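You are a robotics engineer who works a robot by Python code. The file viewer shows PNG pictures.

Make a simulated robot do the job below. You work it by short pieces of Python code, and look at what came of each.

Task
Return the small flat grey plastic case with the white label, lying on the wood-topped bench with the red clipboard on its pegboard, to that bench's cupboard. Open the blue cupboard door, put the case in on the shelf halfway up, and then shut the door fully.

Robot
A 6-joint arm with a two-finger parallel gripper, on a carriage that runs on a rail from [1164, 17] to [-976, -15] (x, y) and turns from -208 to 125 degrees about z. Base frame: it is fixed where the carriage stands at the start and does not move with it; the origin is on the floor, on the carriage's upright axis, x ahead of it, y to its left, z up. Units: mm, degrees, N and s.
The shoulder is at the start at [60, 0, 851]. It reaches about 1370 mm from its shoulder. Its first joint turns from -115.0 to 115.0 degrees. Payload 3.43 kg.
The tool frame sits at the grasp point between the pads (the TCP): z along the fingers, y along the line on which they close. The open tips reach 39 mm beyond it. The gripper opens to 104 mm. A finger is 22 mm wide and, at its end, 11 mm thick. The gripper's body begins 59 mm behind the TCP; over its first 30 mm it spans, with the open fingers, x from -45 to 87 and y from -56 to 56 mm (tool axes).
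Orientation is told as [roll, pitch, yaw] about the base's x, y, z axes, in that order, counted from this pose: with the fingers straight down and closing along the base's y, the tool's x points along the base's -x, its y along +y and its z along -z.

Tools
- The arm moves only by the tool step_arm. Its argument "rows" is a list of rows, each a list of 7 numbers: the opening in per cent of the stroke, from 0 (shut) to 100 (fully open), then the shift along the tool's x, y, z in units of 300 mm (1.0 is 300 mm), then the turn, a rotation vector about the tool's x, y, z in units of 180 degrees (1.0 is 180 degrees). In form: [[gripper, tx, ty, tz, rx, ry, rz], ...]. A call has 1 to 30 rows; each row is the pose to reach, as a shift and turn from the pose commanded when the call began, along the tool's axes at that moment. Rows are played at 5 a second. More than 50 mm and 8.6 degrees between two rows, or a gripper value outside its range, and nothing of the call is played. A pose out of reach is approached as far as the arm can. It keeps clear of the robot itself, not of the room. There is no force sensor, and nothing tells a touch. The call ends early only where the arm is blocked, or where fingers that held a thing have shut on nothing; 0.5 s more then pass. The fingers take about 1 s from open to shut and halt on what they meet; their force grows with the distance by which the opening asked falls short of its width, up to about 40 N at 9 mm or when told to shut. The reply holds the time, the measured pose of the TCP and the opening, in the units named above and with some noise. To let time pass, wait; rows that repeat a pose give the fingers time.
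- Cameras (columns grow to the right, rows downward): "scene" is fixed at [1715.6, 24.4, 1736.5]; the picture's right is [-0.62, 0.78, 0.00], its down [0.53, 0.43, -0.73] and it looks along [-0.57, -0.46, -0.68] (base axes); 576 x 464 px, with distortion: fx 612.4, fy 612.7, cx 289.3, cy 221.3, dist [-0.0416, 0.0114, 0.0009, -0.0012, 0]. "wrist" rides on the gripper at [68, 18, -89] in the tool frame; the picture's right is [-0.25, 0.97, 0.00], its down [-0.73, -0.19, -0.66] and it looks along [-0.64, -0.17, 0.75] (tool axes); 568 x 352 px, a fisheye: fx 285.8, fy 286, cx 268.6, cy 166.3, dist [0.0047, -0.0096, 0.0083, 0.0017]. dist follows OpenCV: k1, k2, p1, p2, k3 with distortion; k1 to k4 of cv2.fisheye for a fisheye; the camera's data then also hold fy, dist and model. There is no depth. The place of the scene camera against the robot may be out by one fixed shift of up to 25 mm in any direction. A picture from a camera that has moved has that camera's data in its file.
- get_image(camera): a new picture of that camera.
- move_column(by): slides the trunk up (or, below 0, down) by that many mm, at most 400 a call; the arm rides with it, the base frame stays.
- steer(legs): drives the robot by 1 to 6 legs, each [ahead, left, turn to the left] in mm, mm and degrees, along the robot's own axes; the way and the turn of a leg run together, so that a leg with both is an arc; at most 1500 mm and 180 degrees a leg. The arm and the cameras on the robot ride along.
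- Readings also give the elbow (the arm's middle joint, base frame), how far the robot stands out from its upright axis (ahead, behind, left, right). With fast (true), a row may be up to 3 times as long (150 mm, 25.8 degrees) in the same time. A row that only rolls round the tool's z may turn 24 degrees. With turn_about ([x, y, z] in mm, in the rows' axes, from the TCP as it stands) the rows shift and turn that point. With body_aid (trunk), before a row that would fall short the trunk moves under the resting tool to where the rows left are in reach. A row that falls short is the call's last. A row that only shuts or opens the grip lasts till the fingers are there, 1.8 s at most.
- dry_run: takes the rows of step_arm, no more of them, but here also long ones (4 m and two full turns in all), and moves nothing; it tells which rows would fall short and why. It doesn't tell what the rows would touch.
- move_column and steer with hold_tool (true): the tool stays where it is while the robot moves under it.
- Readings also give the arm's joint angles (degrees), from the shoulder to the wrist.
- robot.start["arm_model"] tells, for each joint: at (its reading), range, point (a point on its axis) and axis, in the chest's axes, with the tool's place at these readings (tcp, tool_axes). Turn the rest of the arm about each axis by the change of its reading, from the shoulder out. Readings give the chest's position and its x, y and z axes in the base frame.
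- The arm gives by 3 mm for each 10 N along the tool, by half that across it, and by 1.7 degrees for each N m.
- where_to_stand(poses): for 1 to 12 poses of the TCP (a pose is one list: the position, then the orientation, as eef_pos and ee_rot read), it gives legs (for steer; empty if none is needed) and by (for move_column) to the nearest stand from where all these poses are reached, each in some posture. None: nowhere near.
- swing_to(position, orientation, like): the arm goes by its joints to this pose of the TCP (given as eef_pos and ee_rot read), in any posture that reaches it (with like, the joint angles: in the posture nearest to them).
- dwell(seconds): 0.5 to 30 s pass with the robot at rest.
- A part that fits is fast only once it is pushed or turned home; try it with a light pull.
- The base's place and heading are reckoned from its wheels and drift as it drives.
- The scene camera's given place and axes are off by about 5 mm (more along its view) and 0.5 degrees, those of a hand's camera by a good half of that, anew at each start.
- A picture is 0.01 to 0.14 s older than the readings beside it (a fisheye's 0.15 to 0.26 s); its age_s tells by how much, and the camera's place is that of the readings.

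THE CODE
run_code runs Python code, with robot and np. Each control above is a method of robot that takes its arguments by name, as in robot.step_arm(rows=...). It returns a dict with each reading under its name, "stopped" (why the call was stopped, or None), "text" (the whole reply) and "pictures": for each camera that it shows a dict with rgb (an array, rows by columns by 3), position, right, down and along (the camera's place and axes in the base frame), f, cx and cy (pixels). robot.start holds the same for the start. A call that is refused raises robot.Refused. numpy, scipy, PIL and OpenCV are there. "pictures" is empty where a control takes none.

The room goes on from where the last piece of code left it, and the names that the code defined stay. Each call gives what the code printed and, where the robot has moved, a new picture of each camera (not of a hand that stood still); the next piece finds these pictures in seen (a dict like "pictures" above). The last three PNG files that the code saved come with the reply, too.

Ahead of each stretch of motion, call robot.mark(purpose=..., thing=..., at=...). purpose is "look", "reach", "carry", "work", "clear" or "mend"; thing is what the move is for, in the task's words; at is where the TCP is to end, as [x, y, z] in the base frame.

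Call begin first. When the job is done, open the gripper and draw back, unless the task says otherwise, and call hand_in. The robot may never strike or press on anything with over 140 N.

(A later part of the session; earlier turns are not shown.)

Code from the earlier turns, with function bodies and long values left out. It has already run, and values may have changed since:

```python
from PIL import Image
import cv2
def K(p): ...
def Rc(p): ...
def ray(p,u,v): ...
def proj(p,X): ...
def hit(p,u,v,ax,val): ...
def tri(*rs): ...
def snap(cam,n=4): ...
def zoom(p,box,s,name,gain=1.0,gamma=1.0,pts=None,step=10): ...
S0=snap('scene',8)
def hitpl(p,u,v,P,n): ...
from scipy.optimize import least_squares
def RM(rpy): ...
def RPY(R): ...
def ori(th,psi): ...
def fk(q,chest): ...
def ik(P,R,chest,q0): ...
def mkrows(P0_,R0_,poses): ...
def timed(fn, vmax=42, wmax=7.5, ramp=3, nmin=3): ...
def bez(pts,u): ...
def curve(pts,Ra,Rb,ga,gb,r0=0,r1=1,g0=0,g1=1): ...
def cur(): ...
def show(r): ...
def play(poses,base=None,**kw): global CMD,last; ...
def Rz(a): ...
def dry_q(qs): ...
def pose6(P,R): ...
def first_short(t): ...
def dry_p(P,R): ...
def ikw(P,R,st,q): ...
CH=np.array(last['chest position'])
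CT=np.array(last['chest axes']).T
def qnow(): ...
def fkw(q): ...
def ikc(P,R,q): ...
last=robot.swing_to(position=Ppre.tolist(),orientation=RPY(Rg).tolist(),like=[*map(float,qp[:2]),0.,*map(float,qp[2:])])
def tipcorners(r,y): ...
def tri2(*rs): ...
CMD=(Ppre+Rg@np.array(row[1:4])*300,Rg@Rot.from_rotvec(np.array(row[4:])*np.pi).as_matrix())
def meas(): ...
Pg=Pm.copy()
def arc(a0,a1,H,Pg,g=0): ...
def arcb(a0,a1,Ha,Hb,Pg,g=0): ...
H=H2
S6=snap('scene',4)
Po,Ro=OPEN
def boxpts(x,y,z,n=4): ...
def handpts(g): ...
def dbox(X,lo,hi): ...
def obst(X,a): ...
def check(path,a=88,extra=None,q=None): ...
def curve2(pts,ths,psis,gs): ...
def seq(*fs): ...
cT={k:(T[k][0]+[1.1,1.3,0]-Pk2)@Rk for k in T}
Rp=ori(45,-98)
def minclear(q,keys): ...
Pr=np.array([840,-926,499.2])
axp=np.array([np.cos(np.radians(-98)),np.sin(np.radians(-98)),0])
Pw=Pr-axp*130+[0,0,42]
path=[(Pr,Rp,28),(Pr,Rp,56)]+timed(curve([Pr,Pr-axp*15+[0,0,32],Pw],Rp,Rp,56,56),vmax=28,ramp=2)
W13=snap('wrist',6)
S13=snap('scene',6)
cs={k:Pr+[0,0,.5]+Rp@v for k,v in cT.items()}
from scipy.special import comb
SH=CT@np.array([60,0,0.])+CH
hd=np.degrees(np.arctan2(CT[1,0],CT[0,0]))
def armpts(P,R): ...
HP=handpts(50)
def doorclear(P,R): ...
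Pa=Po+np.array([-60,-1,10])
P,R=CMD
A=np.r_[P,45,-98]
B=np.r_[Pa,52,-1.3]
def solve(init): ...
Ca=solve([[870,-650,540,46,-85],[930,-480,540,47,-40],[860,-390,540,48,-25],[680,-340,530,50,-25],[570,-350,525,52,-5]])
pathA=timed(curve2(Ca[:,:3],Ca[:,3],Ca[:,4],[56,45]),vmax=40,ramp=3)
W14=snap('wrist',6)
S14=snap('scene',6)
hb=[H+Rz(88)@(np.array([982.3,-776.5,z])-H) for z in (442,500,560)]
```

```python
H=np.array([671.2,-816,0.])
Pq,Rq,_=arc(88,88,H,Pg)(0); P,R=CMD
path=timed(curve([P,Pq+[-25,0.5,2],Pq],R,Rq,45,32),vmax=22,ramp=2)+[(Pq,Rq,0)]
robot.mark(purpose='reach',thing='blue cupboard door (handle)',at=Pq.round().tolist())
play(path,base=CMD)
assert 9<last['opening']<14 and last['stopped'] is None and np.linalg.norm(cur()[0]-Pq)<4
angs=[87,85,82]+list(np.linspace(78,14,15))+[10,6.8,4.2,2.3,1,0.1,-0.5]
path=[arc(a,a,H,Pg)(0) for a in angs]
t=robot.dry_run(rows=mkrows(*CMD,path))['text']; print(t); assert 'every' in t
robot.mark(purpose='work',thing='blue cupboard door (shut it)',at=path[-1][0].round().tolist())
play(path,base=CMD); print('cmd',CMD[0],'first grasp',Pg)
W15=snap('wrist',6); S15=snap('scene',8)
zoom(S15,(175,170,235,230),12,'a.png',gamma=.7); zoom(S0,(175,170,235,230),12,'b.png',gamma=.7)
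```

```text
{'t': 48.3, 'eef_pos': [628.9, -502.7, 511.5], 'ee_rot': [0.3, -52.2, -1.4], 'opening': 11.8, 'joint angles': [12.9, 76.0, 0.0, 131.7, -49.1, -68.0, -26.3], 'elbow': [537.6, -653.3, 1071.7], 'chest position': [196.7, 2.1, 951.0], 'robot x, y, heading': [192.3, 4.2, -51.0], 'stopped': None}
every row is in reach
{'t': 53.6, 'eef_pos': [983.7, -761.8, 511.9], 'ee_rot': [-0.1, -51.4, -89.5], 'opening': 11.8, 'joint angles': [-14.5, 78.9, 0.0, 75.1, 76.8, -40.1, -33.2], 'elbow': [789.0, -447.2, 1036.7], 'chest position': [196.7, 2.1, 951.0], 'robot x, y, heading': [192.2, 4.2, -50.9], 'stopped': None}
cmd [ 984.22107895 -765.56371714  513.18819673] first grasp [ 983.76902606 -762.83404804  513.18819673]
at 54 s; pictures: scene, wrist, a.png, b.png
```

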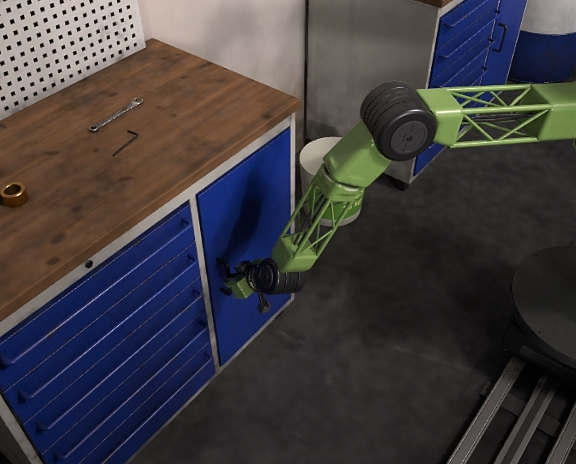

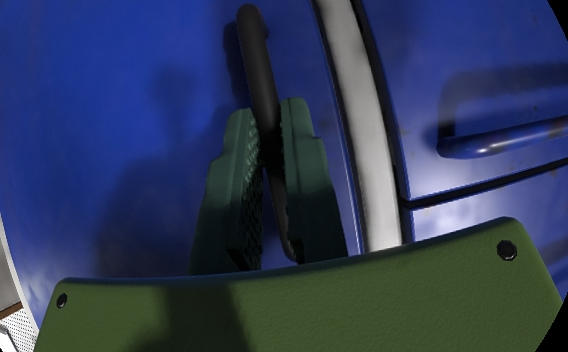

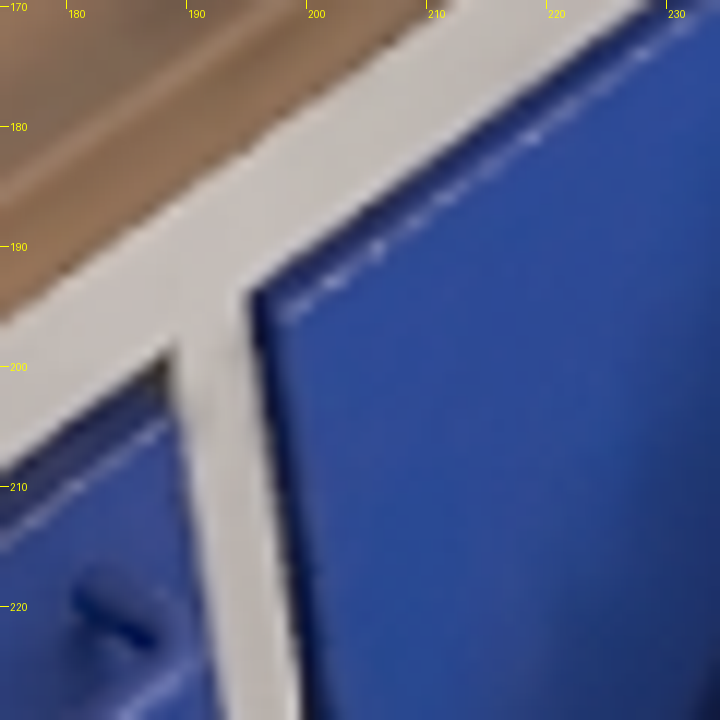

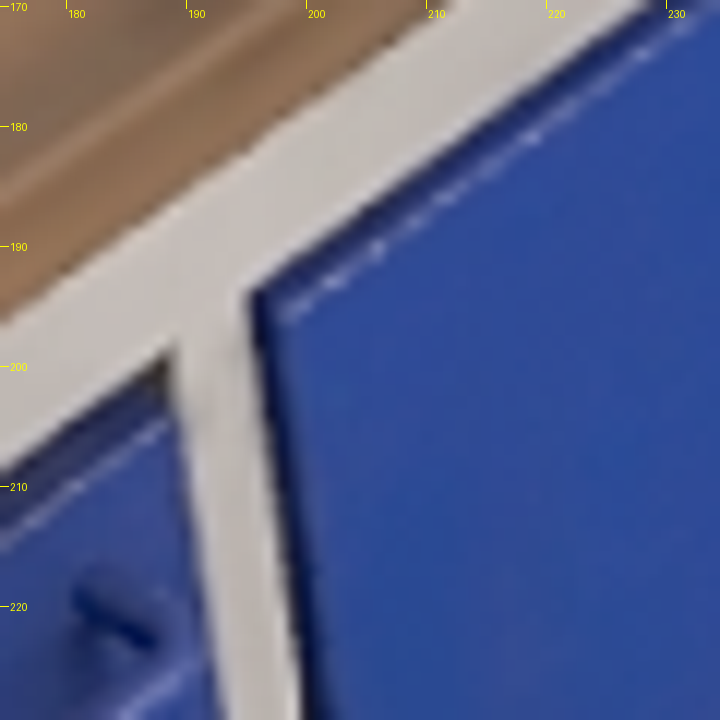

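```python
P,R=CMD; Pe=np.array([955,-650,565.])
path=[(P,R,45)]+timed(curve([P,P+[-1,65,20],Pe],R,R,45,100,g0=.3),vmax=32,ramp=2)
t=robot.dry_run(rows=mkrows(*CMD,path))['text']; print(t); assert 'every' in t
robot.mark(purpose='clear',thing='blue cupboard door (handle)',at=Pe.round().tolist())
play(path,base=CMD)
S16=snap('scene',8)
zoom(S16,(175,170,235,230),12,'a.png',gamma=.7)
f=lambda p,b:p['rgb'][b[1]:b[3],b[0]:b[2],2].astype(np.float32)
print('handle shift px',cv2.phaseCorrelate(f(S0,(212,250,236,300)),f(S16,(212,250,236,300))))
Image.fromarray(np.hstack([S0['rgb'],S16['rgb']])).resize((1728,696),Image.LANCZOS).save('b.png')
```

```text
every row is in reach
{'t': 55.9, 'eef_pos': [954.7, -650.1, 563.3], 'ee_rot': [0.1, -52.0, -89.9], 'opening': 104.0, 'joint angles': [-19.5, 71.6, 0.0, 92.2, 71.5, -45.1, -19.5], 'elbow': [810.6, -389.0, 1127.2], 'chest position': [196.8, 2.1, 951.0], 'robot x, y, heading': [192.3, 4.2, -51.0], 'stopped': None}
handle shift px ((0.11730934410180893, -0.007104011322166315), 0.9007499301433564)
at 56 s; pictures: scene, wrist, a.png, b.png
```

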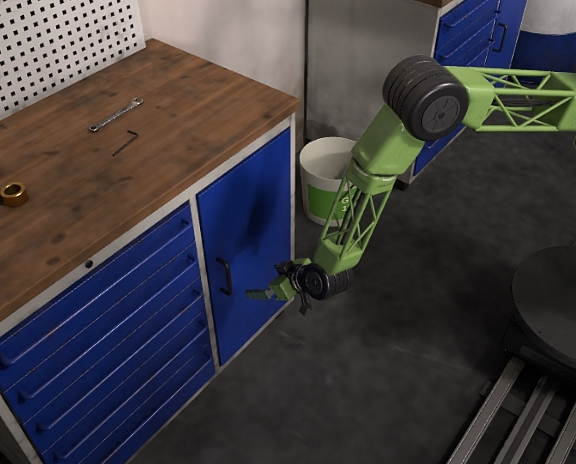

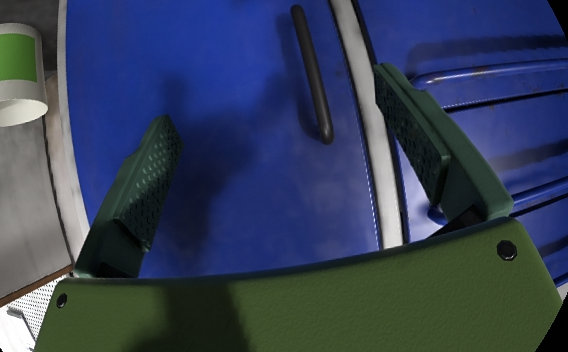

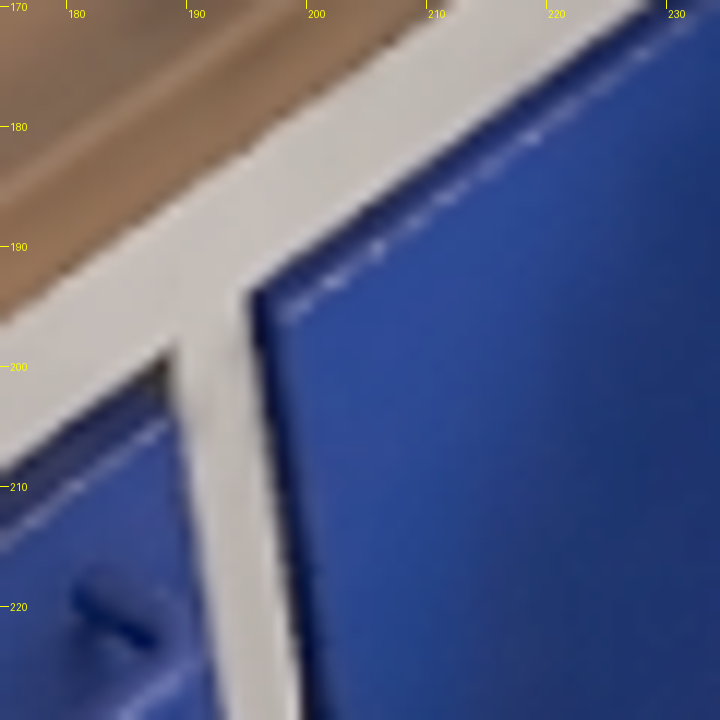

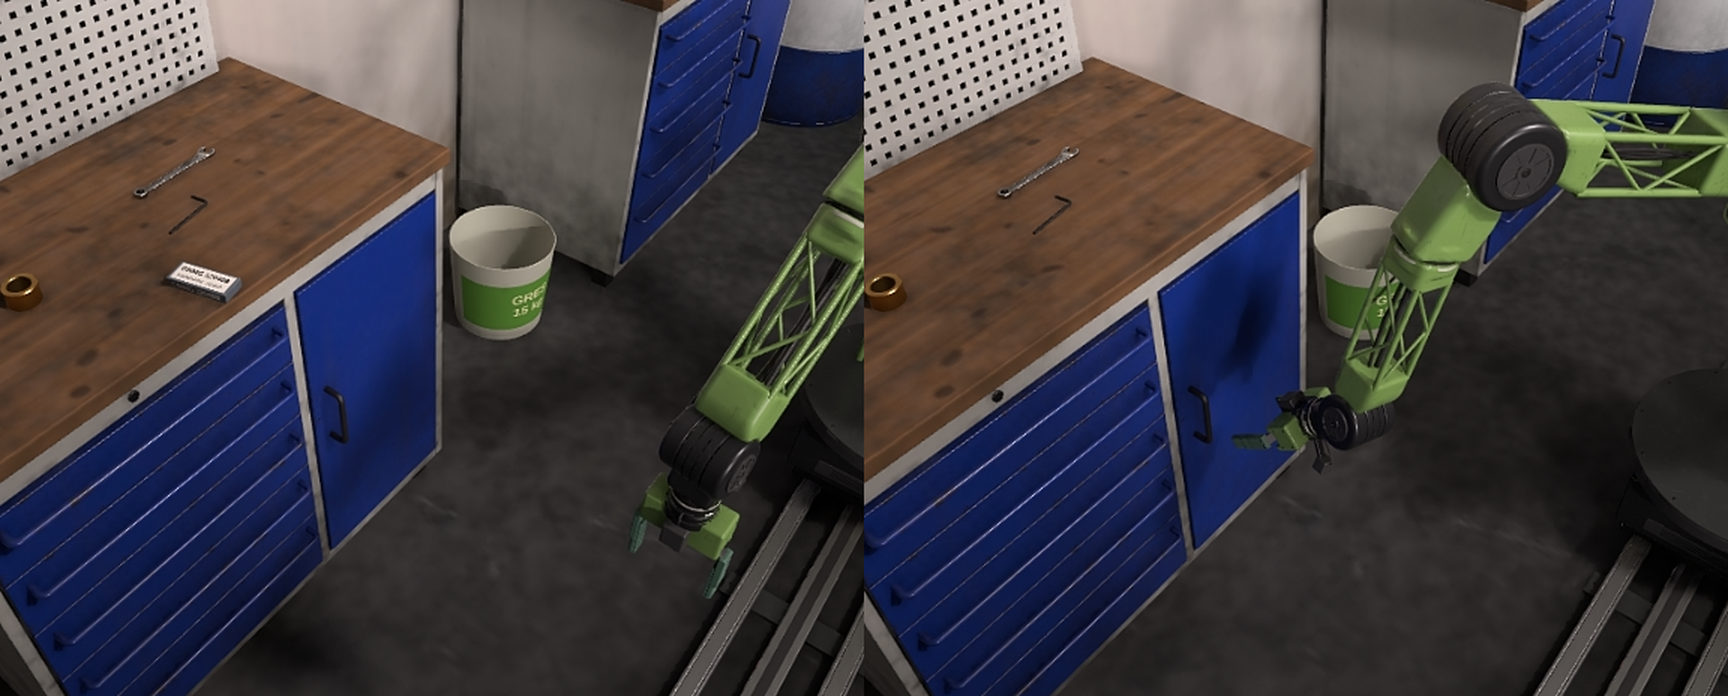

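Request:
hand_in()

```text
Handed in.
```

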